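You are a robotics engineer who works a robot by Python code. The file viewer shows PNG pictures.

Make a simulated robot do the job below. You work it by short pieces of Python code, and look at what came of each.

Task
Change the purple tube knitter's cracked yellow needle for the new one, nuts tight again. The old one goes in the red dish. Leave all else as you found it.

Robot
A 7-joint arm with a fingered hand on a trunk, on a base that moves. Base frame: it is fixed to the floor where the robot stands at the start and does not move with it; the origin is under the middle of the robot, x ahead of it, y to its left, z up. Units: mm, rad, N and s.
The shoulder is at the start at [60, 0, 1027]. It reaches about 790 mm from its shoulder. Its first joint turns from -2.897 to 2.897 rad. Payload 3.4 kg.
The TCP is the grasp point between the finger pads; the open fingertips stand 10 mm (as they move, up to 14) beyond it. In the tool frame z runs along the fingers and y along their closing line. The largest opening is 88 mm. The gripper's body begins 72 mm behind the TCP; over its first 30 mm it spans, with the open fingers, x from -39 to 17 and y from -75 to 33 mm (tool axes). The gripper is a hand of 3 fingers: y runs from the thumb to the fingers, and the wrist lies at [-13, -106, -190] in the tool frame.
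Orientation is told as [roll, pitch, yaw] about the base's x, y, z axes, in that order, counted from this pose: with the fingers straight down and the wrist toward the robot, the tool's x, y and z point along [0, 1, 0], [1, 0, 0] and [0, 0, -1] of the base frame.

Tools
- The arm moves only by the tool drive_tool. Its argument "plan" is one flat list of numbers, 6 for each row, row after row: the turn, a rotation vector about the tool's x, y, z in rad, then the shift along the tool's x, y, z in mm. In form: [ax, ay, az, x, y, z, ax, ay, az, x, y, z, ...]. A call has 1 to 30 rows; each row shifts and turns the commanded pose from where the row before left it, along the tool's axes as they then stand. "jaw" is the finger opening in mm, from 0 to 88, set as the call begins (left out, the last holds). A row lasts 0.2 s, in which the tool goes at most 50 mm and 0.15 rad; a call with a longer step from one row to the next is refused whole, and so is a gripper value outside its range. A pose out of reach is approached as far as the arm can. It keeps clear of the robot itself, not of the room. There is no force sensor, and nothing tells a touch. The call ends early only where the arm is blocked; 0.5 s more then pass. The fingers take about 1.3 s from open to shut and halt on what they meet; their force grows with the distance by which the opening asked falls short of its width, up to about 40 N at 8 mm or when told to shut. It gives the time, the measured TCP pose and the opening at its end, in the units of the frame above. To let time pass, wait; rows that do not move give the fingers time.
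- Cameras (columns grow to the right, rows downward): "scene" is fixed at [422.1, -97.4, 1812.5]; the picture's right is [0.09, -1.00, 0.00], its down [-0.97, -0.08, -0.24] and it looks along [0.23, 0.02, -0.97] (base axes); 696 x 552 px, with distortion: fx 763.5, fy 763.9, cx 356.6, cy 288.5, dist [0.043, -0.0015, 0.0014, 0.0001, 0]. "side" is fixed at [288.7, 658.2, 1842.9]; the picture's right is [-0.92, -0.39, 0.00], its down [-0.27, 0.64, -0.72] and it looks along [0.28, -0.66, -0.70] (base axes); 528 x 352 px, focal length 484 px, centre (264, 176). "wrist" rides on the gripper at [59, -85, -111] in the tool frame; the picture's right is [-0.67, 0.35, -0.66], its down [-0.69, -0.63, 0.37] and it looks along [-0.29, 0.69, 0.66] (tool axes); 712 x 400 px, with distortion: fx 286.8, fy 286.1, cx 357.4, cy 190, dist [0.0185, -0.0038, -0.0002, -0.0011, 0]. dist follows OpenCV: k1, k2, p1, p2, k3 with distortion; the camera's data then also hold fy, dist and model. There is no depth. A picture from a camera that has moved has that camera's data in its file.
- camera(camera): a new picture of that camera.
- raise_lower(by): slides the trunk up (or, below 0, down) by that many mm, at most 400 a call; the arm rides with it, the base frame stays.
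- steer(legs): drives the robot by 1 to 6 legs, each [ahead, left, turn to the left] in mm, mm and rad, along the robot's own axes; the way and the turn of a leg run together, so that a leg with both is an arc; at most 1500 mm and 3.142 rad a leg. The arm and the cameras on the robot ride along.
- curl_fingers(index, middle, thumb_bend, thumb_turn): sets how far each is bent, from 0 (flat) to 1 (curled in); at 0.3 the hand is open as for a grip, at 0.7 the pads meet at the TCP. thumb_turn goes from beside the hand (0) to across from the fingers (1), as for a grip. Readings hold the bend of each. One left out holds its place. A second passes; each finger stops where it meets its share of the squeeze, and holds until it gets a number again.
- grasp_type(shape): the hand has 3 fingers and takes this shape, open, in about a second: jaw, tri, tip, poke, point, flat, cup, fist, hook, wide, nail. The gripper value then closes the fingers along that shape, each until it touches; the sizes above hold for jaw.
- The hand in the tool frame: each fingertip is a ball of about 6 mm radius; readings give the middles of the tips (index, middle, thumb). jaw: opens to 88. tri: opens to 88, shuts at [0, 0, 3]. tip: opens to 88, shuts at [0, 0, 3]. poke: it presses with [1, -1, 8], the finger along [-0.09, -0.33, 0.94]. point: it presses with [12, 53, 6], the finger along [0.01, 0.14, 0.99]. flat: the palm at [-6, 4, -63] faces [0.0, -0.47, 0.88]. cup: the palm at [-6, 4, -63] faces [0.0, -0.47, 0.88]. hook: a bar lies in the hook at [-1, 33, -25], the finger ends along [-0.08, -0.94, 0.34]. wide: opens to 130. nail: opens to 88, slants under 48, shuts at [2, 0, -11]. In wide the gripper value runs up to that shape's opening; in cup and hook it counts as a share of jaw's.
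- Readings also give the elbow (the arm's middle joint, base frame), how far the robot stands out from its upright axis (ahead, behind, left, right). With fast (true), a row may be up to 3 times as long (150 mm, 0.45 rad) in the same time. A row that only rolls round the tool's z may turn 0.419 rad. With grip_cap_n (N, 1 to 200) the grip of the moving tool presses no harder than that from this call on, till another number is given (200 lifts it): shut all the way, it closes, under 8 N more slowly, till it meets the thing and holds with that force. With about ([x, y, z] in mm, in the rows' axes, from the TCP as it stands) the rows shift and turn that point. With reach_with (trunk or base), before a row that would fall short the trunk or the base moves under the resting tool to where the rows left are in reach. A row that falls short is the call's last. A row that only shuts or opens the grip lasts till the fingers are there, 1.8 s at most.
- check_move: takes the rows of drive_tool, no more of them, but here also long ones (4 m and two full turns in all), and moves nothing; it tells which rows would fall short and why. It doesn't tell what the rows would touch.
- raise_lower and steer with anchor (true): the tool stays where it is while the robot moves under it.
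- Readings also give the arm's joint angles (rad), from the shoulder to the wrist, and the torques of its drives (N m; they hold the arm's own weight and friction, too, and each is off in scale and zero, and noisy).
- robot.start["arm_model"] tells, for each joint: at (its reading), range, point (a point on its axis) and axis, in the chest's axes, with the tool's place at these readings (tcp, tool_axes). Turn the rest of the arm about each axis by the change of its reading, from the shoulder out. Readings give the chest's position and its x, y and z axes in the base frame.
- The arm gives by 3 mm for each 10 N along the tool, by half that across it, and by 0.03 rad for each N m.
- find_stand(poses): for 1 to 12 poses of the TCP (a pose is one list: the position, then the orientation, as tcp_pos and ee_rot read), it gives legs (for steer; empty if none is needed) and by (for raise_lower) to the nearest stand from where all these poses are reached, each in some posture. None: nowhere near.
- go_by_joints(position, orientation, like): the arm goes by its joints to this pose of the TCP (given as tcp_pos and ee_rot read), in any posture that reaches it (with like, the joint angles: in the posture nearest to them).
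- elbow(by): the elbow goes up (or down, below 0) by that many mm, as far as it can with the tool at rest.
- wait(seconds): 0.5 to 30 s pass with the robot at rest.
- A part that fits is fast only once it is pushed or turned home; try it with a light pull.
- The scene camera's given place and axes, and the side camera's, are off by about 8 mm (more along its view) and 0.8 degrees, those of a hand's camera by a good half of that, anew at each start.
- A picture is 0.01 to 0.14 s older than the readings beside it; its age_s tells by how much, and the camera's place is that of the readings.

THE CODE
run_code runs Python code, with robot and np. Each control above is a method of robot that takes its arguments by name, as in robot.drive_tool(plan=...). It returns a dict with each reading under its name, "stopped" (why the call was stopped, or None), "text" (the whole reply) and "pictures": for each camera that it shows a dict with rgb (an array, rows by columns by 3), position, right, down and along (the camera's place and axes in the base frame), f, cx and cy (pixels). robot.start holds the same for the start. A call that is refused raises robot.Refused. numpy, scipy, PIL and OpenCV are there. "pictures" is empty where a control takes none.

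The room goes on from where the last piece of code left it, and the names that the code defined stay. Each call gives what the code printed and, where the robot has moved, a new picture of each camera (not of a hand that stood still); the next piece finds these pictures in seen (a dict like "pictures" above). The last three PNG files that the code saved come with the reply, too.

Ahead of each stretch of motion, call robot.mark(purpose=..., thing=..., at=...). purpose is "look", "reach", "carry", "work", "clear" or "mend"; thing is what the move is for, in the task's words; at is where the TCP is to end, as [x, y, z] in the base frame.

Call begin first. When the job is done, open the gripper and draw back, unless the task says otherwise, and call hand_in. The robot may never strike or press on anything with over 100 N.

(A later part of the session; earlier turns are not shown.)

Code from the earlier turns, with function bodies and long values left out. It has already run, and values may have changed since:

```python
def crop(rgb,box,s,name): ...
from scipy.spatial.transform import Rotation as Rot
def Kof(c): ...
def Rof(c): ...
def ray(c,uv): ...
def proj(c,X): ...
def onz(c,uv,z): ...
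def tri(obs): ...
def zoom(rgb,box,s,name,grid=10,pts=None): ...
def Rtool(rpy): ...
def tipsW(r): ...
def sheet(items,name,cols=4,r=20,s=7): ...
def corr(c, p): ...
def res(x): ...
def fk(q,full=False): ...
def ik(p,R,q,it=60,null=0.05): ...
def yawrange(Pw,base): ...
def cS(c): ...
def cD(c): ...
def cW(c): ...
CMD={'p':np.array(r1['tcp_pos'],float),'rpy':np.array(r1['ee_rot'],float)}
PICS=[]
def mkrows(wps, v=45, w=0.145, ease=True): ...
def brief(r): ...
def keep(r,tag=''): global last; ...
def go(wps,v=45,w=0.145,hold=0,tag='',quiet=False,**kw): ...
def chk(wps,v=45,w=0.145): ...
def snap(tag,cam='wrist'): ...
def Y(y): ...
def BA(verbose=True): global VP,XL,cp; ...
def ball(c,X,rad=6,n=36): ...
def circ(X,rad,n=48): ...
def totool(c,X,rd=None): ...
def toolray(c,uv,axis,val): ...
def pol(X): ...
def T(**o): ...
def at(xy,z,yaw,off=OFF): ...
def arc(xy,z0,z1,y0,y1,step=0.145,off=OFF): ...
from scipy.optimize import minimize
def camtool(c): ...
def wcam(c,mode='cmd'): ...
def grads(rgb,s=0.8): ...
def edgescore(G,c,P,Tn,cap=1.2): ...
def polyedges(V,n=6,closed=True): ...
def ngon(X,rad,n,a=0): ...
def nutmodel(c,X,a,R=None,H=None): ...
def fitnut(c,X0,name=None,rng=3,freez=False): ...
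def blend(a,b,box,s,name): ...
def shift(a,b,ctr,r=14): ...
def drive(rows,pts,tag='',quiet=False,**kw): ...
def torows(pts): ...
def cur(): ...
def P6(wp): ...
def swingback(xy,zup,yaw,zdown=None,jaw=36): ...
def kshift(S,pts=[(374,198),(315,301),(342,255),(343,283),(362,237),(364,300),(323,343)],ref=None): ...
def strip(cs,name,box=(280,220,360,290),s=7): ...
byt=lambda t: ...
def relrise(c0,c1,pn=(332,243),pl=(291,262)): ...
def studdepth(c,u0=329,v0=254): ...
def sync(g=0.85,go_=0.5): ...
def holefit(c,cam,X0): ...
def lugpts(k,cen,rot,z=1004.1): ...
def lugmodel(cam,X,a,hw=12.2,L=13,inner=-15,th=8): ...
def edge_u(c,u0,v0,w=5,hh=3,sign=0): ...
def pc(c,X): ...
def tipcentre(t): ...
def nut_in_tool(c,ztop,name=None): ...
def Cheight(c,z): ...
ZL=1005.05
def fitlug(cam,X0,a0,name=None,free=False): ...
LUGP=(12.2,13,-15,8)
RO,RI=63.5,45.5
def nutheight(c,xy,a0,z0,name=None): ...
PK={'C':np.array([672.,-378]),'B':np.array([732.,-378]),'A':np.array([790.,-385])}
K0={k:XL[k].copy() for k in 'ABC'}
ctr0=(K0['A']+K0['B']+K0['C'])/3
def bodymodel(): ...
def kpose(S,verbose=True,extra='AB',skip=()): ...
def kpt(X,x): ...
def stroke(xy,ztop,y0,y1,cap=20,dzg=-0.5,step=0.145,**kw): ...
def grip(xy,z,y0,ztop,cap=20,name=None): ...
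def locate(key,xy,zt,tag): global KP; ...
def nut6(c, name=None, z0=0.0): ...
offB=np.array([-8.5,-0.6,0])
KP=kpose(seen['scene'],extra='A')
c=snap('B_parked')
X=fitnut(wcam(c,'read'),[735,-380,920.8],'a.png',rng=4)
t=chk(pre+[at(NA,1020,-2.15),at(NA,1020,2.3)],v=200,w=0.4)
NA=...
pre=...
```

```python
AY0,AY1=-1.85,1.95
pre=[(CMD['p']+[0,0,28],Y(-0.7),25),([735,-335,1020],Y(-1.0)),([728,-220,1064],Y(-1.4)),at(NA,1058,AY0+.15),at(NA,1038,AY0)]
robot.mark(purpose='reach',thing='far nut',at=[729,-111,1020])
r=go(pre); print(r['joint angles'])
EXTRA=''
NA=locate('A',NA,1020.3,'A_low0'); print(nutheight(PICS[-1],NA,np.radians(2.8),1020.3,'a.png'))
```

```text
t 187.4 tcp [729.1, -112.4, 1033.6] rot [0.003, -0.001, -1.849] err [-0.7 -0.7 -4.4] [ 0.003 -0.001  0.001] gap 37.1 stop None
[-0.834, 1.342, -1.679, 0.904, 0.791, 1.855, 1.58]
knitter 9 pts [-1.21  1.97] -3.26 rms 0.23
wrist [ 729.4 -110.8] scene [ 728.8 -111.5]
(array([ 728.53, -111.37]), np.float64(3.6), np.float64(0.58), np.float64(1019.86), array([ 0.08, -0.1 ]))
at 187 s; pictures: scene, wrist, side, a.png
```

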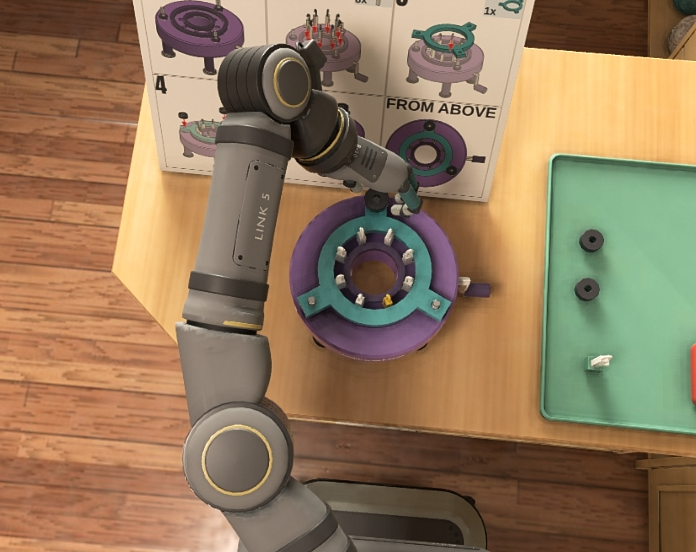

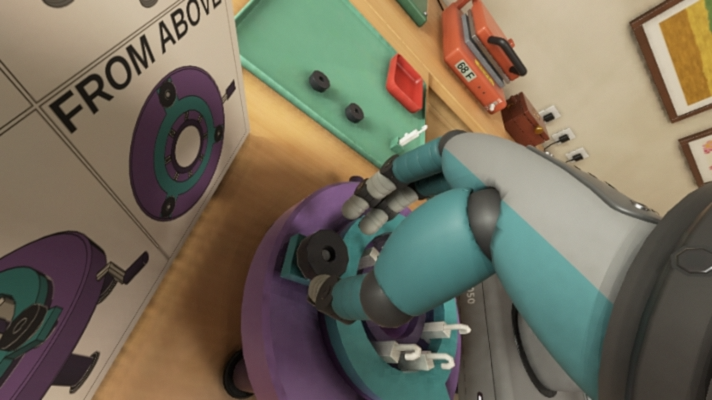

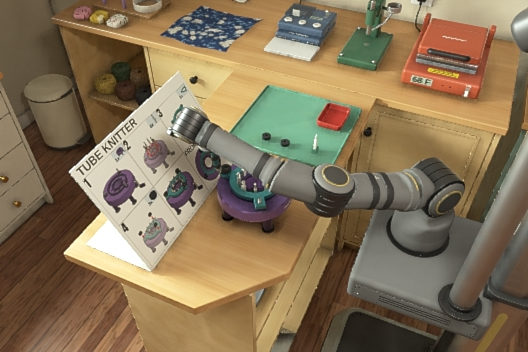

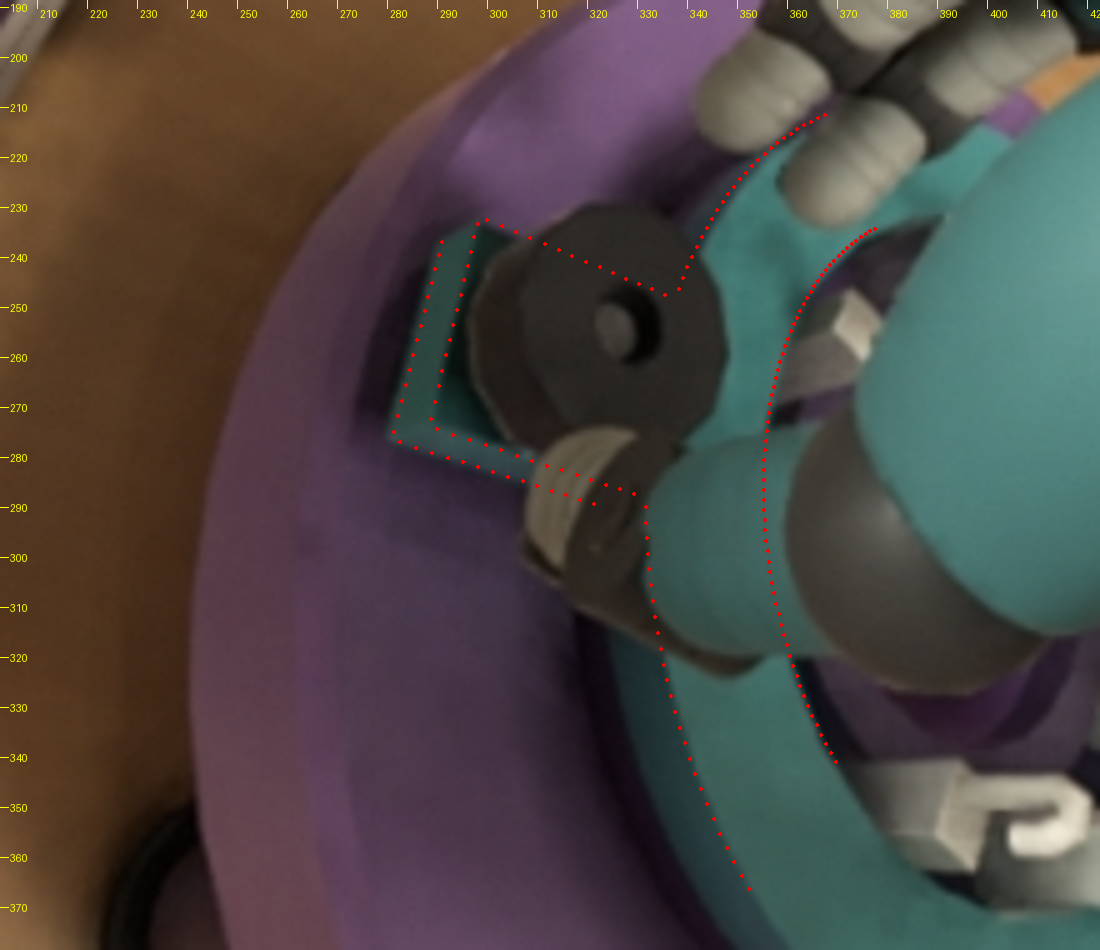

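```python
print(last['text'])
sync(.7)
print(chk([at(NA,1020,AY0),at(NA,1020,AY1),at(NA,1040,AY1)],v=200,w=0.15))
```

```text
t: 187.4
tcp_pos: [729.1, -112.4, 1033.6]
ee_rot: [0.003, -0.001, -1.849]
finger_gap: 37.1
shape: jaw
bend: [0.53, 0.53, 0.51, 1.0]
fingertips: [[4.7, 23.5, 3.2], [-8.7, 25.1, 3.2], [0.1, -25.1, 2.6]]
joint angles: [-0.834, 1.342, -1.679, 0.904, 0.791, 1.855, 1.58]
joint torques: [-0.05, -9.61, -5.46, -0.21, -0.27, -0.08, -0.03]
elbow: [441.2, -12.9, 1153.8]
joints allow a turn about the tool's z of: [0.175, -4.014]
trunk travel left (down, up): [-560.0, 30.0]
robot x, y, heading: [185.0, -173.2, -0.004]
stands out: [647.0, 270.0, 276.0, 275.0]
chest position: [186.7, -174.3, 1088.2]
chest axes: [[1.0, -0.0036, 0.0], [0.0036, 1.0, -0.001], [0.0, 0.001, 1.0]]
every row is in reach
fingertips at the last pose, as now bent (base frame): [[715.0, -90.0, 1039.0], [727.0, -84.0, 1039.0], [737.0, -134.0, 1040.0]]
at 187 s; pictures: scene, wrist, side
```

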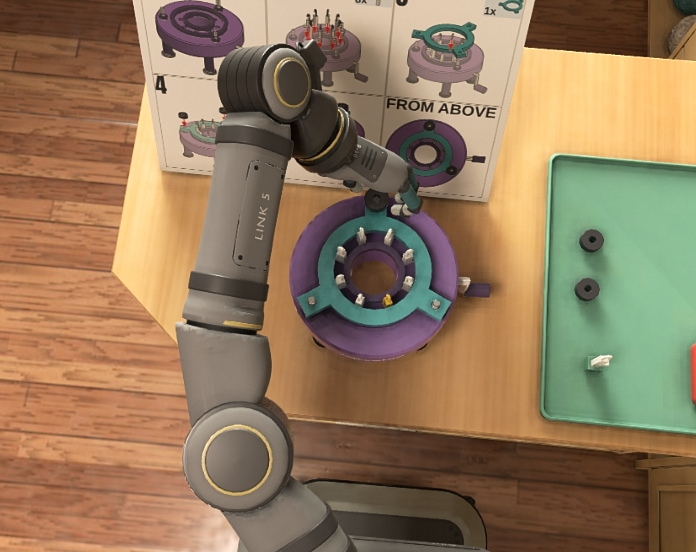

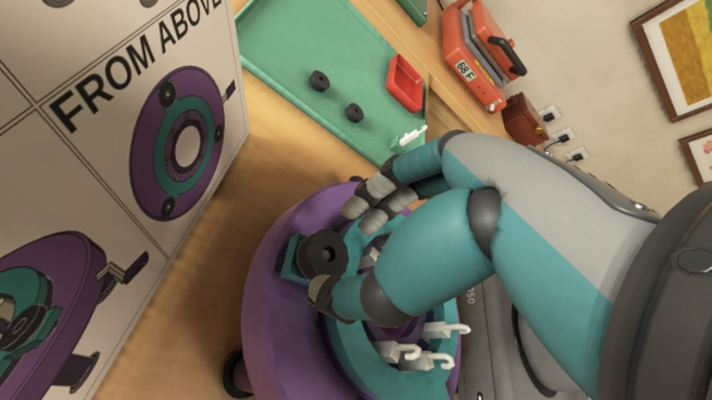

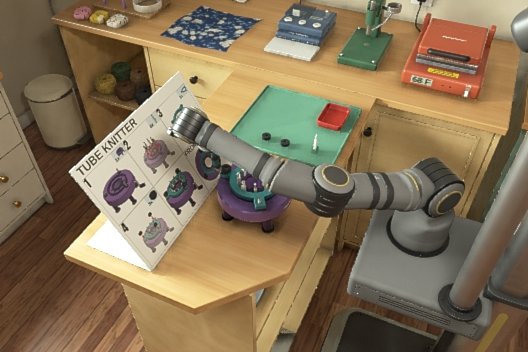

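```python
robot.mark(purpose='work',thing='far nut',at=[729,-111,1020])
def grip(xy,z,y0,ztop,cap=20,name=None,dosync=True):
    if dosync: sync(.7)
    go([at(xy,z,y0)],v=10,quiet=True); e0=np.array(last['tcp_pos'])-CMD['p']
    r=go([],hold=1,jaw=0,grip_cap_n=cap,quiet=True)
    c=snap('grip'); o=nut_in_tool(c,ztop+.8,name); tc,rad=tipcentre(r['fingertips'])
    off=np.array([o[0]*.8+tc[0]*.2,(o[1]+tc[1]+.6)/2,0])
    axy=(np.array(r['tcp_pos'])+Rtool(r['ee_rot'])@off)[:2]
    print('t',r['t'],'err before',e0.round(1),'after',(np.array(r['tcp_pos'])-CMD['p']).round(1),'pic',o.round(1),'tips',tc.round(1),round(rad,1),'axis',axy.round(1))
    return (axy+np.array(xy))/2,off
axy,off=grip(NA,1019.8,AY0,1020.3,cap=26,dosync=False)
r=go(arc(axy,1019.8,1020.3,AY0,AY1,0.145,off)); print(r['fingertips'],r['joint angles'],r['elbow'])
zt=1021.2
KP=kpose(robot.camera(camera='scene')['pictures']['scene'],extra='')
```

```text
t 189.8 err before [-0.7  1.7  0.8] after [-1.1  1.7  0.6] pic [ 0.2  0.5 -0.7] tips [-0.7  1. ] 17.1 axis [ 728.8 -110.5]
t 195.8 tcp [730.1, -108.5, 1022.0] rot [-0.004, -0.002, 1.949] err [0.7 3.2 1.7] [-0.004 -0.002 -0.001] gap 16.0 stop None
[[3.2, 16.5, 3.0], [-9.5, 15.6, 2.6], [-4.5, -15.1, 1.9]] [-0.241, 0.965, -0.679, 0.841, 1.079, 1.85, -2.154] [475.2, -142.9, 1212.7]
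knitter 4 pts [-0.08  3.69] -1.71 rms 0.17
at 196 s; pictures: scene, wrist, side
```

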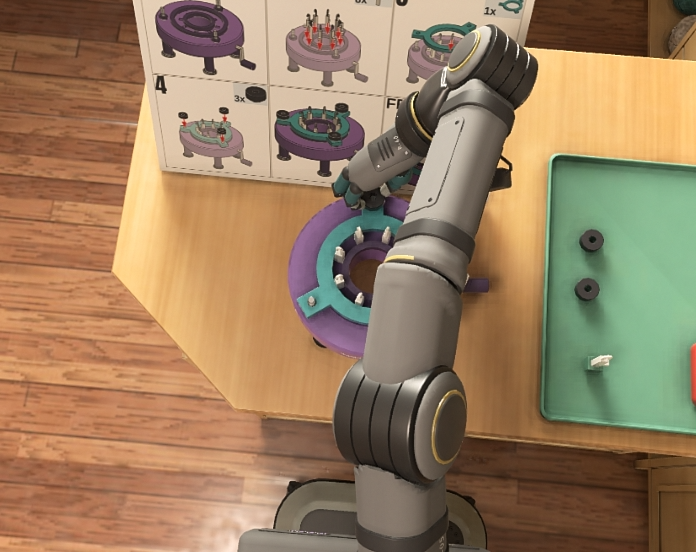

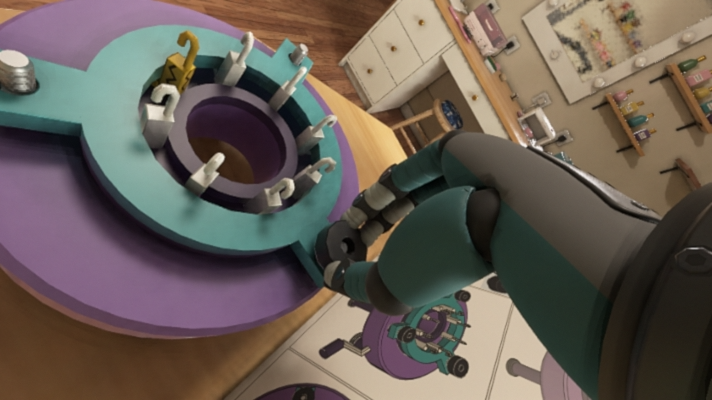

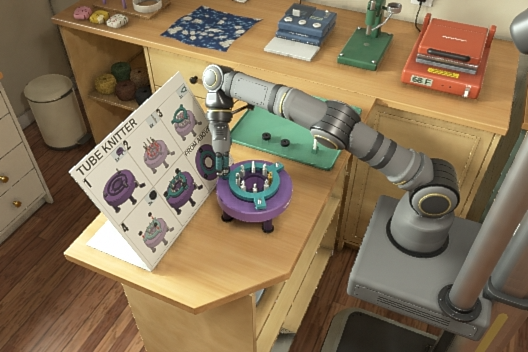

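```python
NA=kpt(K0['A'],KP)
for i in range(2):
    r=swingback(NA,zt+17,AY0)
    NA=locate('A',NA,zt,'A_low%d'%(i+1)); print(round(zt,1),nutheight(PICS[-1],NA,np.radians(6.15)+KP[2],zt),r['elbow'])
    zt,axy,off=stroke(NA,zt,AY0,AY1,dzg=-0.6,step=0.17,fast=True)
KP=kpose(robot.camera(camera='scene')['pictures']['scene'],extra='')
```

```text
t 200.1 tcp [730.9, -105.7, 1040.1] rot [0.004, -0.004, -1.853] err [0.1 2.2 1.9] [ 0.004 -0.004 -0.003] gap 36.3 stop None
knitter 9 pts [0.15 3.65] -1.29 rms 0.31
wrist [ 730.4 -106.5] scene [ 730.  -107.1]
1021.2 (array([ 729.42, -107.18]), np.float64(4.9), np.float64(0.54), np.float64(1020.48), array([ 0.09, -0.11])) [442.2, -20.0, 1154.1]
t 202.5 err before [ 0.3 -0.6  0.3] after [ 0.2 -0.2  0. ] pic [-0.5 -0.  -1.4] tips [-0.9 -0.5] 16.8 axis [ 730.8 -107. ]
t 207.5 tcp [731.8, -105.8, 1021.5] rot [-0.001, -0.002, 1.954] err [1.8 1.3 0. ] [-0.001 -0.002  0.004] gap 16.1 stop None
[[6.6, 14.6, 3.0], [-10.8, 12.7, 2.8], [-2.2, -17.2, 1.8]] [-0.232, 0.96, -0.648, 0.838, 1.056, 1.841, -2.147]
t 211.8 tcp [731.1, -108.4, 1037.4] rot [-0.002, -0.003, -1.851] err [-0.1 -1.5 -1.7] [-0.002 -0.003 -0.001] gap 35.5 stop None
knitter 9 pts [0.15 3.64] -1.29 rms 0.3
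wrist [ 732. -108.] scene [ 730.  -107.1]
1022.1 (array([ 730.99, -108.86]), np.float64(4.9), np.float64(0.55), np.float64(1021.24), array([ 0.01, -0.02])) [444.3, -14.8, 1158.2]
t 214.5 err before [-0.3  1.7  1.1] after [-0.3  1.5  1. ] pic [-1.2 -0.5 -0.4] tips [-2.9 -0.6] 16.8 axis [ 730.7 -105.8]
t 219.8 tcp [730.3, -105.8, 1022.8] rot [-0.002, -0.006, 1.957] err [0.8 1.3 0.4] [-0.002 -0.006  0.007] gap 17.3 stop None
[[4.2, 14.6, 3.4], [-8.9, 15.1, 2.9], [-1.0, -16.6, 2.4]] [-0.232, 0.958, -0.651, 0.838, 1.058, 1.848, -2.149]
knitter 4 pts [-0.01  3.68] -1.55 rms 0.12
at 220 s; pictures: scene, wrist, side
```

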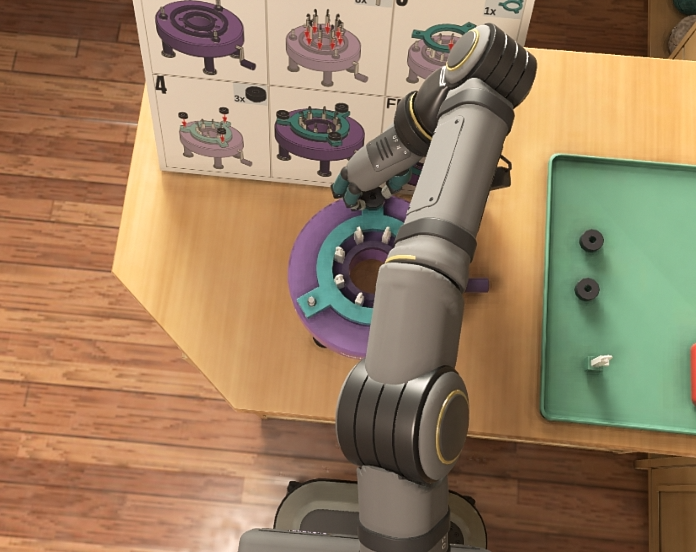

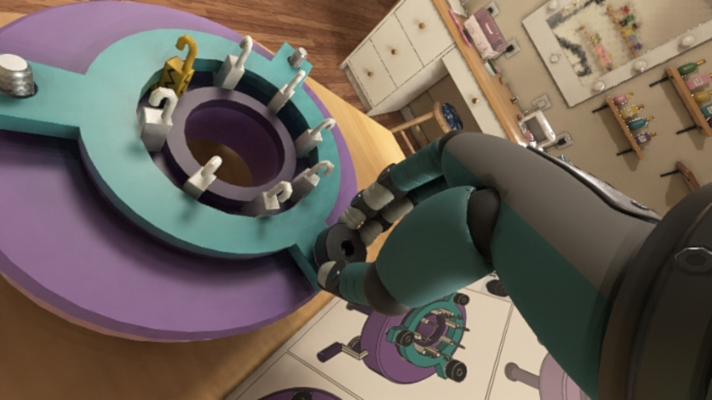

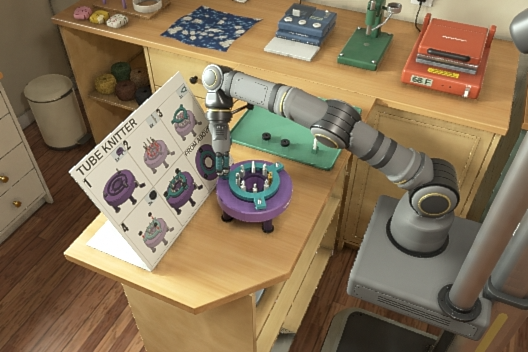

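```python
for i in range(3):
    r=swingback(NA,zt+17,AY0)
    NA=locate('A',NA,zt,'A_low%d'%(i+3)); print(round(zt,1),nutheight(PICS[-1],NA,np.radians(6.15)+KP[2],zt))
    NA=(NA+kpt(K0['A'],KP))/2
    zt,axy,off=stroke(NA,min(zt,1024.5),AY0,AY1,dzg=-0.8,step=0.17,fast=True,cap=20 if i<2 else 12)
cA=snap('A_end'); SA=robot.camera(camera='scene')['pictures']['scene']
r=go([(CMD['p']+[0,0,3.5],CMD['rpy'])],v=1.8)
c=snap('A_pull')
kshift(robot.camera(camera='scene')['pictures']['scene'],[(311,300),(340,256),(340,283),(359,236),(359,300)],ref=SA)
print(shift(cA['rgb'],c['rgb'],(345,244),12),shift(cA['rgb'],c['rgb'],(298,244),12),r['fingertips'])
strip([cA,c],'a.png',box=(260,180,400,320),s=4)
```

```text
t 224.1 tcp [732.0, -108.5, 1039.3] rot [-0.003, 0.0, -1.846] err [-0.4 -0.5 -0.7] [-0.003  0.     0.004] gap 35.8 stop None
knitter 9 pts [0.14 3.66] -1.28 rms 0.31
wrist [ 731.9 -106.6] scene [ 730.  -107.1]
1023.0 (array([ 730.84, -107.5 ]), np.float64(5.3), np.float64(0.56), np.float64(1022.14), array([-0.02,  0.03]))
t 226.6 err before [-0.3  0.2  0.7] after [-0.5  0.1  0.6] pic [-0.5  0.2 -1. ] tips [0.8 0.3] 16.9 axis [ 730.7 -107.6]
t 232.2 tcp [730.0, -106.2, 1022.0] rot [-0.004, -0.003, 1.956] err [-0.7  1.6 -1. ] [-0.004 -0.003  0.006] gap 18.3 stop None
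[[2.1, 16.3, 3.9], [-10.4, 14.1, 3.3], [-2.4, -16.2, 1.6]] [-0.211, 0.949, -0.6, 0.833, 1.019, 1.833, -2.138]
t 236.6 tcp [732.8, -106.1, 1039.8] rot [0.001, -0.002, -1.846] err [ 1.2  1.1 -1. ] [ 0.001 -0.002  0.004] gap 36.5 stop None
knitter 9 pts [0.13 3.65] -1.27 rms 0.31
wrist [ 731.2 -105.8] scene [ 730.  -107.1]
1023.8 (array([ 729.98, -106.8 ]), np.float64(5.3), np.float64(0.56), np.float64(1022.79), array([ 0.03, -0.04]))
t 238.8 err before [-0.4 -1.1 -1.4] after [-0.3 -0.7 -1.3] pic [-0.3 -1.6 -2.9] tips [-0.1 -0.3] 16.8 axis [ 731.  -106.9]
t 244.0 tcp [728.7, -107.0, 1023.5] rot [-0.003, 0.0, 1.954] err [-1.5 -0.7 -0.4] [-0.003  0.     0.004] gap 19.3 stop None
[[3.9, 13.8, 2.3], [-9.2, 15.7, 2.9], [0.3, -17.1, 1.8]] [-0.211, 0.934, -0.583, 0.853, 1.0, 1.819, -2.14]
t 248.4 tcp [730.3, -106.6, 1042.3] rot [0.002, 0.001, -1.842] err [-1.1  0.3  0.6] [0.002 0.001 0.008] gap 34.9 stop None
knitter 9 pts [0.14 3.66] -1.26 rms 0.31
wrist [ 730.7 -107.3] scene [ 730.  -107.1]
1024.7 (array([ 729.04, -107.84]), np.float64(5.1), np.float64(0.51), np.float64(1023.46), array([ 0.46, -0.55]))
t 250.6 err before [ 0.6 -1.9 -0.9] after [ 0.7 -1.7 -1.1] pic [-2.  -1.4 -2.7] tips [-2.8 -1.7] 17.4 axis [ 730.2 -107.3]
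t 255.7 tcp [727.2, -106.5, 1021.8] rot [-0.004, -0.001, 1.957] err [-0.5  0.4 -2.8] [-0.004 -0.001  0.007] gap 19.1 stop None
[[5.3, 13.0, 2.4], [-10.1, 14.1, 3.1], [-1.6, -17.6, 3.1]] [-0.197, 0.913, -0.536, 0.876, 0.96, 1.801, -2.143]
t 256.4 tcp [727.1, -107.9, 1026.1] rot [-0.005, -0.003, 1.952] err [-0.6 -1.  -2. ] [-0.005 -0.003  0.002] gap 19.1 stop None
(311, 300) (array([0.02, 0.01], dtype=float32), 0.999); (340, 256) (array([-0.01, -0.01], dtype=float32), 1.0); (340, 283) (array([-0.  ,  0.01], dtype=float32), 1.0); (359, 236) (array([-0.02, -0.03], dtype=float32), 0.999); (359, 300) (array([0.03, 0.02], dtype=float32), 1.0); 
(array([-0.28,  0.03], dtype=float32), 0.981) (array([-3.86,  0.99], dtype=float32), 0.994) [[5.3, 13.0, 2.4], [-10.1, 14.1, 3.1], [-1.6, -17.6, 3.1]]
at 256 s; pictures: scene, wrist, side, a.png
```

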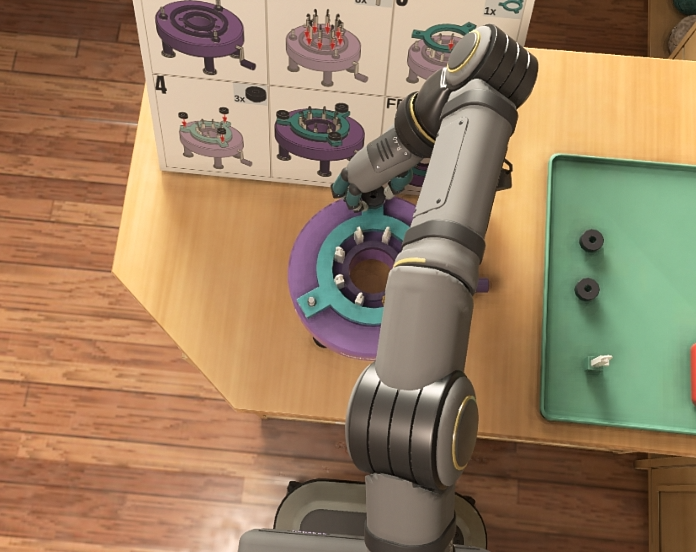

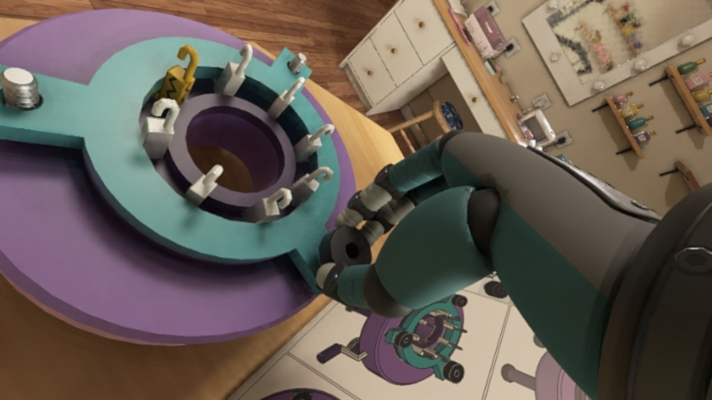

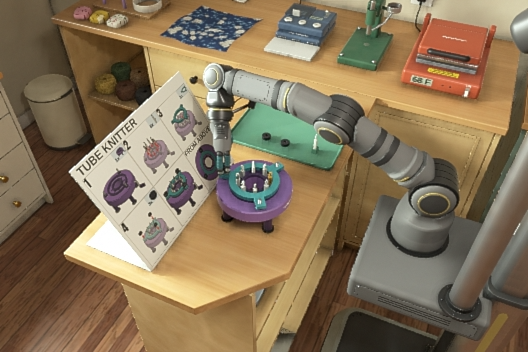

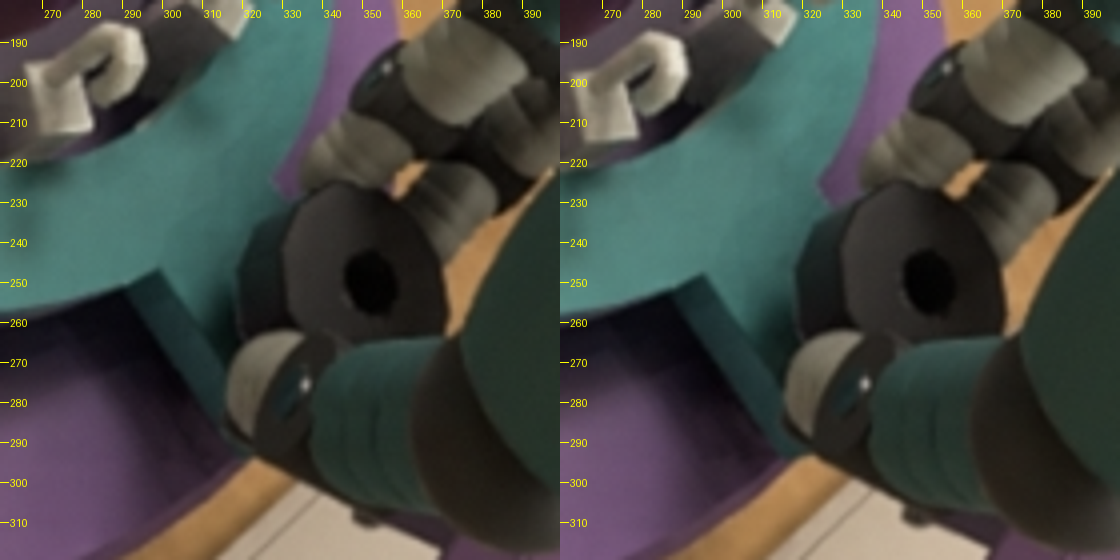

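```python
robot.mark(purpose='carry',thing='far nut',at=[795,-388,920])
r=go([(CMD['p']+[0,0,12],CMD['rpy'],6),(CMD['p']+[0,0,28],Y(1.85),16)])
c=snap('A_off'); x=nut6(c,'a.png'); offA=np.array([x[0],x[1],0])
sync(.5)
path=[([735,-230,1060],Y(0.9)),([772,-355,1010],Y(0.0)),at([797,-390],955,-0.5,offA),at([797,-390],930,-0.6,offA)]
t=chk(path,v=100,w=.3); print(t)
if t.startswith('every'):
    r=go(path,w=0.18,v=40,fast=True)
    c=snap('A_tray'); x=nut6(c,'b.png'); print(r['fingertips'])
```

```text
t 257.4 tcp [727.1, -108.4, 1055.1] rot [-0.001, -0.001, 1.854] err [-0.6 -1.5 -1. ] [-0.001 -0.001  0.004] gap 19.1 stop None
in hand [-5.   0.  -0.8] tilt deg [-1.4  1.1] score 0.69 tips [-3.4 -1.1]
every row is in reach
fingertips at the last pose, as now bent (base frame): [[813.0, -388.0, 924.0], [806.0, -401.0, 924.0], [784.0, -375.0, 925.0]]
t 261.6 tcp [800.4, -386.0, 927.3] rot [0.0, 0.003, -0.598] err [ 0.6 -0.1 -2.7] [0.    0.003 0.002] gap 19.1 stop None
in hand [-5.5  0.2 -0.2] tilt deg [-0.9  1.5] score 0.64 tips [-3.4 -1.1]
[[5.3, 13.0, 2.4], [-10.1, 14.1, 3.1], [-1.6, -17.6, 3.1]]
at 262 s; pictures: scene, wrist, side, a.png, b.png
```

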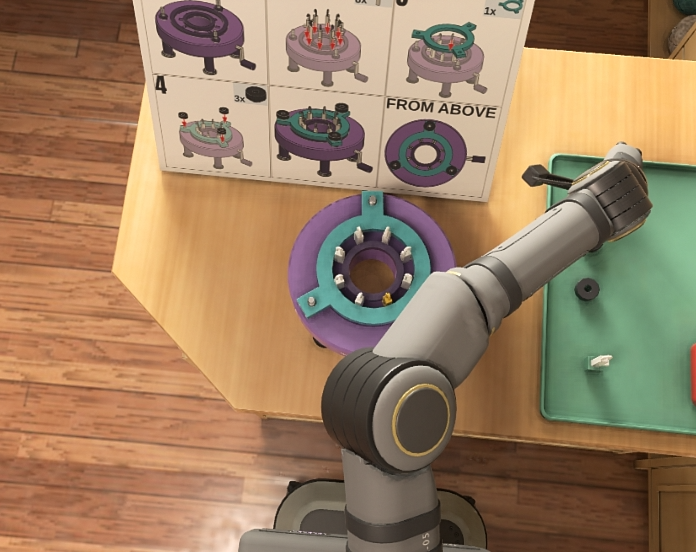

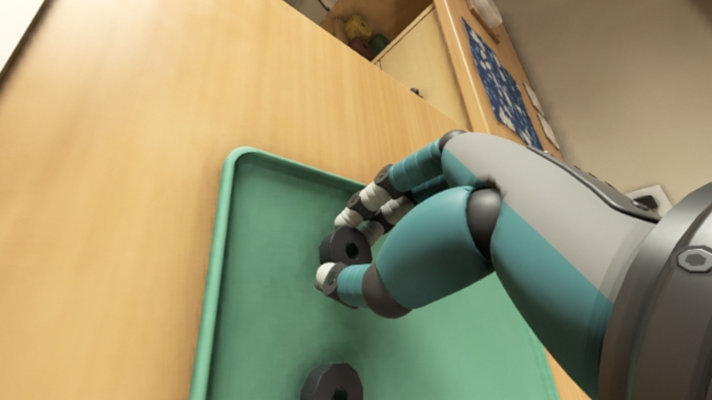

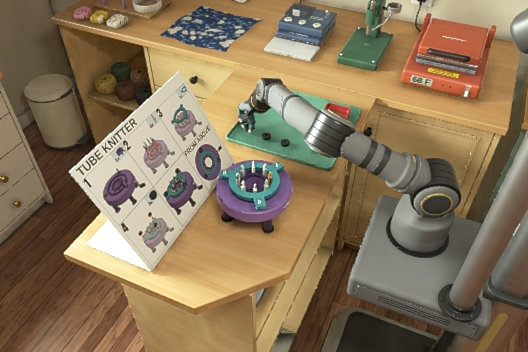

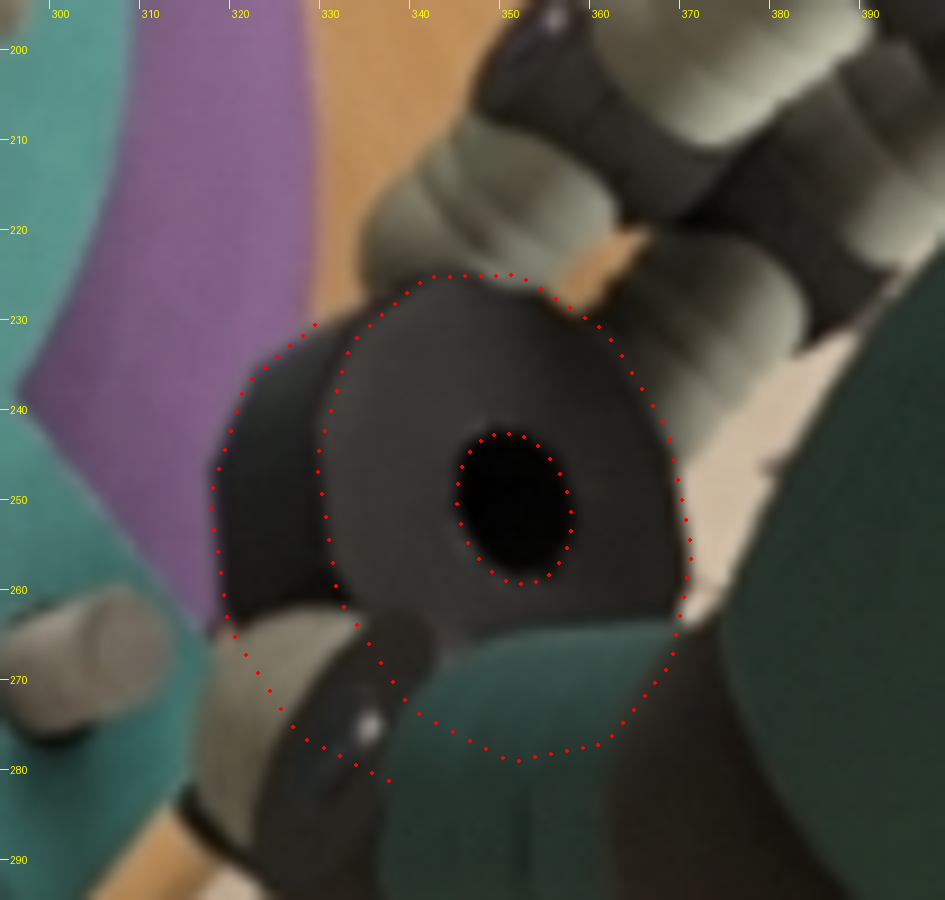

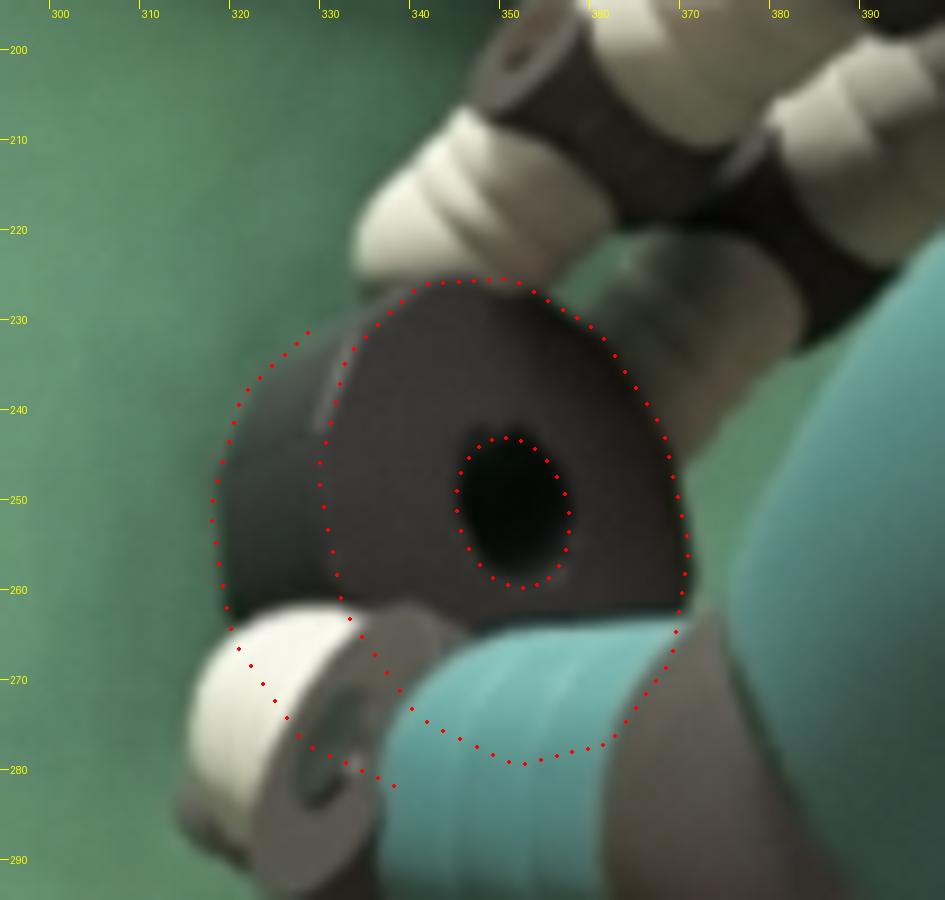

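```python
sync(.8)
r=go([(np.r_[CMD['p'][:2],919.0],Y(-0.6),4)])
robot.mark(purpose='clear',thing='far nut',at=[800,-386,950])
r=go([],hold=1,jaw=37)
c=snap('A_parked'); X=fitnut(wcam(c,'read'),[797,-390,920.8],None,rng=4); PK['A']=X[:2].copy()
# circles of the knitter from saved views
def circscore(views,rad,z):
    s=0
    for cam,G,cen in views:
        t=np.linspace(0,2*np.pi,180,endpoint=False); P=np.c_[cen[0]+rad*np.cos(t),cen[1]+rad*np.sin(t),z+0*t]; s+=edgescore(G,cam,P,np.c_[-np.sin(t),np.cos(t),0*t],cap=.5)
    return s/len(views)
def ringfit(cam,cen,rot=None,z=ZL,name=None,rng=3):
    G=grads(cam['rgb']); t=np.linspace(0,2*np.pi,150,endpoint=False); U=np.c_[np.cos(t),np.sin(t),0*t]; Tn=np.c_[-np.sin(t),np.cos(t),0*t]
    def model(x): c0=np.array([cen[0]+x[0],cen[1]+x[1],z]); return np.vstack([c0+RO*U,c0+RI*U]),np.vstack([Tn,Tn])
    f=lambda x:-edgescore(G,cam,*model(x))
    b=min([(f([dx,dy]),dx,dy) for dx in np.arange(-rng,rng+.1,.75) for dy in np.arange(-rng,rng+.1,.75)])
    s=minimize(f,b[1:],method='Nelder-Mead',options=dict(initial_simplex=np.vstack([b[1:],np.array(b[1:])+np.eye(2)*.4]),xatol=.01,fatol=1e-5))
    return np.array(cen[:2])+s.x
views=[]
for t,cen in (('C_t2',(652,-117)),('B_low2',(651.4,-115.3)),('B_t1',(651.4,-115.3)),('A_pull',(652.6,-113.4)),('B_off',(651.4,-115.3))):
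    cam=wcam(byt(t),'read'); cc=ringfit(cam,cen); print(t,cc); views.append((cam,grads(cam['rgb']),cc))
rs=np.arange(20,50,.5); zs=np.arange(975,1008,.5)
M=np.array([[circscore(views,a,z) for a in rs] for z in zs])
from scipy.ndimage import maximum_filter
pk=np.argwhere((M==maximum_filter(M,5))); pk=sorted(pk,key=lambda p:-M[tuple(p)])[:12]
for p in pk: print('z',zs[p[0]],'r',rs[p[1]],round(M[tuple(p)],2))
```

```text
t 262.6 tcp [800.4, -384.2, 918.7] rot [-0.002, 0.003, -0.598] err [ 0.1  1.8 -0.3] [-0.002  0.003  0.002] gap 19.0 stop None
t 263.8 tcp [800.4, -384.0, 918.7] rot [0.0, 0.003, -0.597] err [ 0.1  2.  -0.3] [0.    0.003 0.003] gap 36.3 stop None
nut [ 795.87 -387.09  920.8 ] ang 25.4 score 0.631
C_t2 [ 653.664 -116.518]
B_low2 [ 652.105 -115.13 ]
B_t1 [ 649.495 -113.238]
A_pull [ 653.788 -112.938]
B_off [ 651.793 -114.193]
z 996.5 r 26.5 0.74
z 1005.0 r 46.0 0.74
z 995.5 r 35.0 0.72
z 993.5 r 36.5 0.67
z 989.0 r 26.5 0.59
z 997.5 r 44.5 0.54
z 996.0 r 45.5 0.54
z 985.0 r 30.0 0.53
z 1002.5 r 36.5 0.52
z 984.5 r 39.5 0.52
z 1007.5 r 37.5 0.5
z 1004.0 r 29.5 0.48
at 264 s; pictures: scene, wrist, side
```

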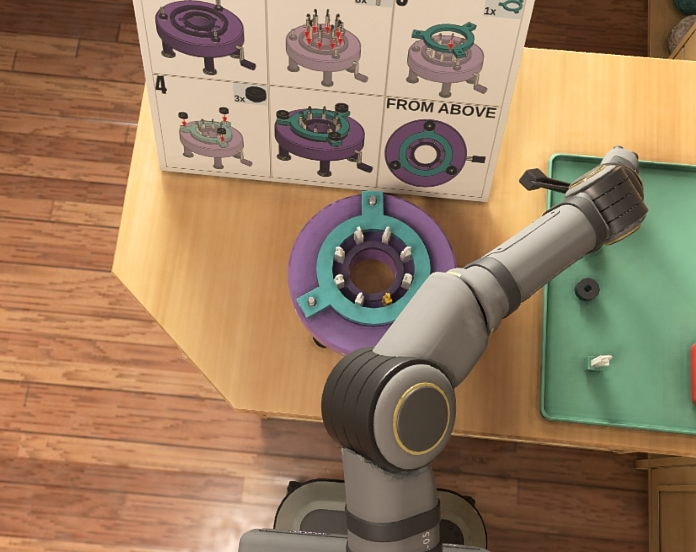

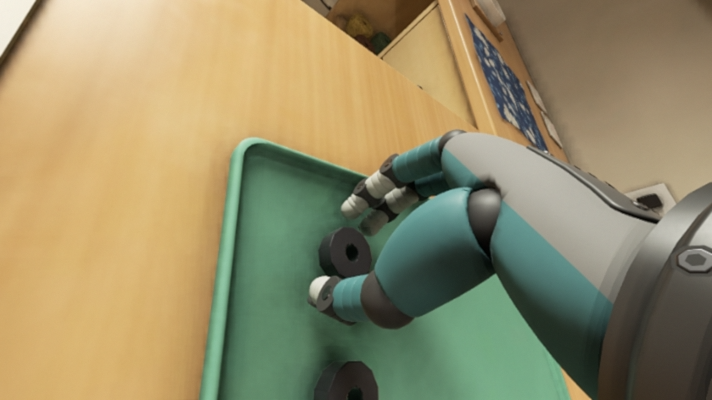

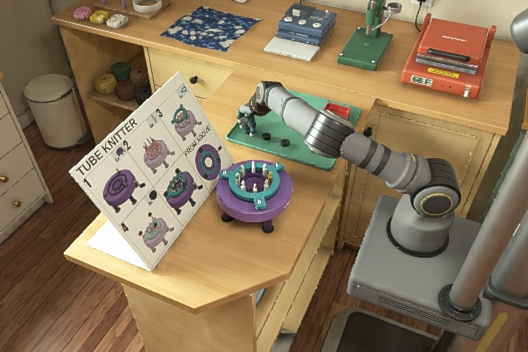

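```python
KP=kpose(seen['scene'],extra='')
kc=ctr0[:2]+KP[:2]; ka=np.radians(6.15)+KP[2]; print(kc,np.degrees(ka))
RI=46.0
def ringpose(cen,a,z,rad=68.7,lat=0.):
    return (np.array([cen[0]+rad*np.cos(a)-lat*np.sin(a),cen[1]+rad*np.sin(a)+lat*np.cos(a),z]),Y(a))
def ringmodel(cam,cen,a,z=ZL,Rm=None,holes=True,th=8):
    Ps=[];Ts=[]
    t=np.radians(np.arange(0,360,2.5)); U=np.c_[np.cos(t),np.sin(t),0*t]; Tn=np.c_[-np.sin(t),np.cos(t),0*t]
    keep_=np.abs((np.degrees(t)+60)%120-60)>12
    Rz=Rot.from_rotvec([0,0,a]).as_matrix(); Rm=Rz if Rm is None else Rm@Rz; o=np.array([cen[0],cen[1],z]); cl=Rm.T@(cam['position']-o)
    Ps+=[RO*U[keep_],RI*U];Ts+=[Tn[keep_],Tn]
    for k in range(3):
        b=k*2*np.pi/3; X=78*np.array([np.cos(b),np.sin(b),0]); P,T_=lugmodel(dict(position=cl),X,b,*LUGP); Ps.append(P);Ts.append(T_)
    return np.vstack(Ps)@Rm.T+o,np.vstack(Ts)@Rm.T
def inview(cam,P):
    d=(P-cam['position'])@np.array(cam['along']); uv=proj(cam,P); h,w=cam['rgb'].shape[:2]
    return (d>20)&(uv[:,0]>2)&(uv[:,0]<w-3)&(uv[:,1]>2)&(uv[:,1]<h-3)
def fitring(cam,cen,a,z=ZL,name=None,rng=3,box=None,s_=3):
    G=grads(cam['rgb'])
    f=lambda x:-edgescore(G,cam,*ringmodel(cam,np.array(cen)+x[:2],a+x[2]/70,z))
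    st=sorted([(f(np.array([dx,dy,da])),dx,dy,da) for dx in np.arange(-rng,rng+.1,1) for dy in np.arange(-rng,rng+.1,1) for da in (-1.2,0,1.2)])[:3]
    s=min([minimize(f,np.array(b[1:],float),method='Nelder-Mead',options=dict(initial_simplex=np.vstack([b[1:],np.array(b[1:])+np.eye(3)*.5]),xatol=.01,fatol=1e-5)) for b in st],key=lambda s:s.fun)
    cc,aa=np.array(cen)+s.x[:2],a+s.x[2]/70
    if name: zoom(cam['rgb'],box or (100,100,480,400),s_,name,grid=20,pts=proj(cam,ringmodel(cam,cc,aa,z)[0]))
    print('ring',cc.round(2),round(np.degrees(aa),2),'score',round(-s.fun,3)); return cc,aa
fitring(cS(seen['scene']),kc,ka)
robot.mark(purpose='reach',thing='teal ring',at=[721,-107,1004])
sync(.6)
path=[(CMD['p']+[0,0,28],Y(-0.6),25),([770,-345,1020],Y(-0.4)),([735,-220,1066],Y(-0.1)),ringpose(kc,ka,1062),ringpose(kc,ka,1044)]
r=go(path[:1],quiet=True) if False else None
r=go(path,jaw=52); print(r['fingertips'],r['elbow'])
c=snap('R_above'); cc,aa=fitring(wcam(c,'read'),kc,ka,name='a.png')
```

```text
knitter 8 pts [0.19 3.68] -1.35 rms 0.17
[ 652.653 -113.408] 4.795429314606082
ring [ 653.07 -113.59] 4.8 score 0.751
t 267.4 tcp [719.5, -107.4, 1045.4] rot [0.003, -0.004, 0.079] err [-1.6  0.3  1.4] [ 0.003 -0.004 -0.005] gap 50.4 stop None
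[[4.8, 31.8, 3.1], [-10.3, 32.4, 3.0], [-0.4, -32.6, 2.3]] [320.4, -55.1, 1310.9]
ring [ 654.11 -114.29] 5.22 score 0.331
at 267 s; pictures: scene, wrist, side, a.png
```

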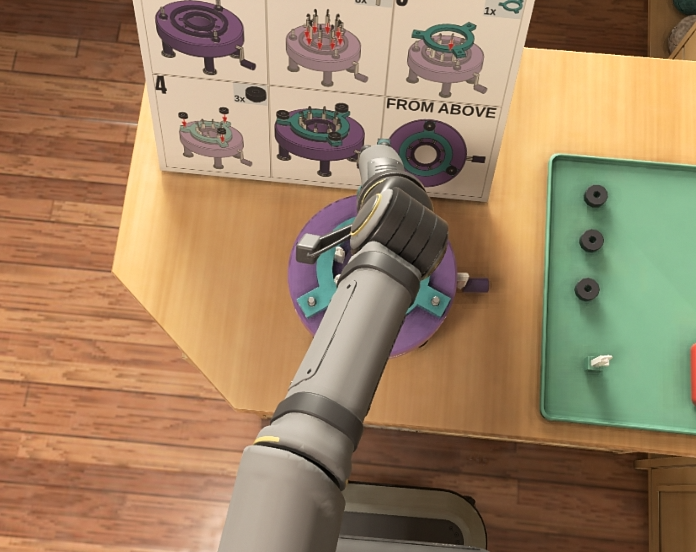

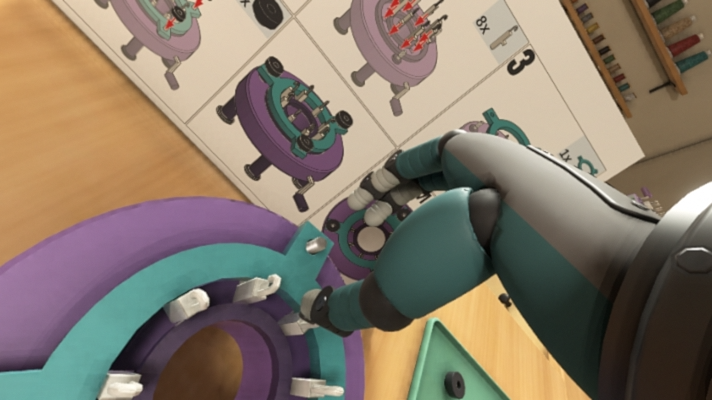

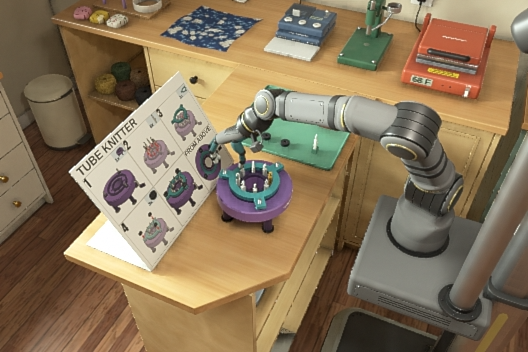

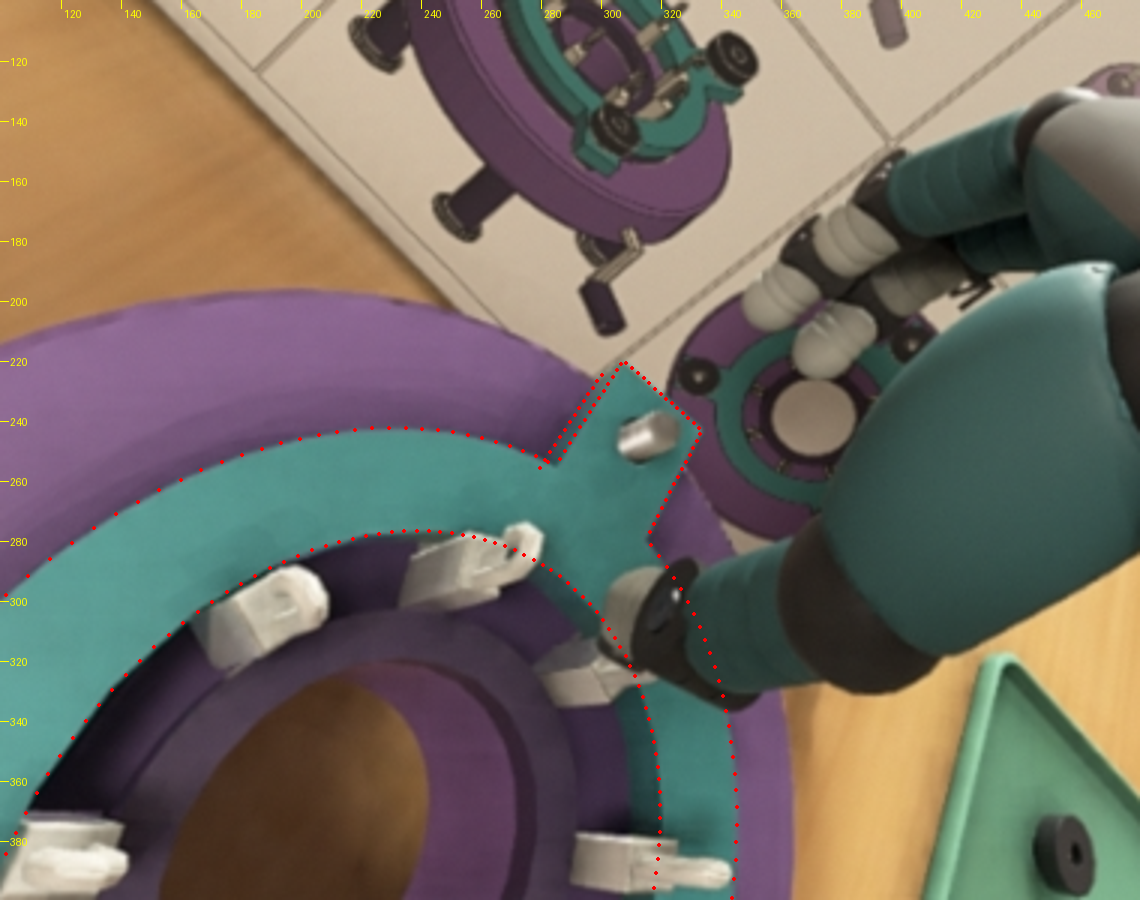

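```python
def fitring6(cam,cen,a,z,tilt=(0,0),name=None,box=None,s_=3,wt=0.,quiet=False,Gs=(1.5,.8)):
    x=np.r_[cen[0],cen[1],z,a*70,tilt[0]*70,tilt[1]*70]
    def model(x): return ringmodel(cam,x[:2],x[3]/70,x[2],Rot.from_rotvec([x[4]/70,x[5]/70,0]).as_matrix())
    for sg in Gs:
        G=grads(cam['rgb'],sg)
        f=lambda x:-edgescore(G,cam,*model(x),cap=1.2*.8/sg)+wt*(x[4]**2+x[5]**2)
        for rep in range(2):
            s=minimize(f,x,method='Nelder-Mead',options=dict(initial_simplex=np.vstack([x,x+np.eye(6)*sg]),xatol=.02,fatol=1e-5,maxfev=1200)); x=s.x
    if name: zoom(cam['rgb'],box or (100,100,480,400),s_,name,grid=20,pts=proj(cam,model(x)[0]))
    if not quiet: print('ring6',x[:3].round(2),'ang',round(np.degrees(x[3]/70),2),'tilt',np.degrees(x[4:]/70).round(2),'score',round(-s.fun,3))
    return x
fitring6(wcam(c,'read'),cc,aa,ZL,wt=.01)
for t,cen,a in (('C_t2',(653.6,-116.5),5.9),('B_low2',(652.1,-115.1),2.8),('A_pull',(653.8,-112.9),4.9),('B_off',(651.8,-114.2),2.8)): fitring6(wcam(byt(t),'read'),cen,np.radians(a),ZL,wt=.01)
RC,RA=np.array([653.4,-113.8]),np.radians(5.0)
sync(.7)
r=go([ringpose(RC,RA,1022)],v=8)
c=snap('R_mid'); x=fitring6(wcam(c,'read'),RC,RA,ZL+.5,wt=.01)
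zoom(c['rgb'],(230,190,420,380),6,'a.png')
Rz=Rot.from_rotvec([0,0,x[3]/70]).as_matrix(); print('tips in ring frame',(tipsW(r)-x[:3])@Rz)
```

```text
ring6 [ 654.32 -114.41 1004.66] ang 5.24 tilt [-0.05 -0.02] score 0.333
ring6 [ 654.14 -115.92 1004.39] ang 6.52 tilt [ 0.02 -0.19] score 0.62
ring6 [ 652.05 -114.99 1005.4 ] ang 3.13 tilt [-0.11  0.07] score 0.56
ring6 [ 653.32 -112.43 1004.03] ang 4.94 tilt [0.45 0.12] score 0.66
ring6 [ 651.86 -114.3  1004.63] ang 3.11 tilt [ 0.1  -0.05] score 0.308
t 268.4 tcp [721.8, -107.9, 1022.2] rot [0.003, 0.006, 0.087] err [-0.  -0.1  0.2] [ 0.003  0.006 -0.   ] gap 50.4 stop None
ring6 [ 654.18 -113.95 1005.66] ang 5.12 tilt [-0.13 -0.04] score 0.3
tips in ring frame [[ 99.678   4.728  13.26 ]
 [100.243 -10.374  13.311]
 [ 35.272  -0.326  14.431]]
at 268 s; pictures: scene, wrist, side, a.png
```

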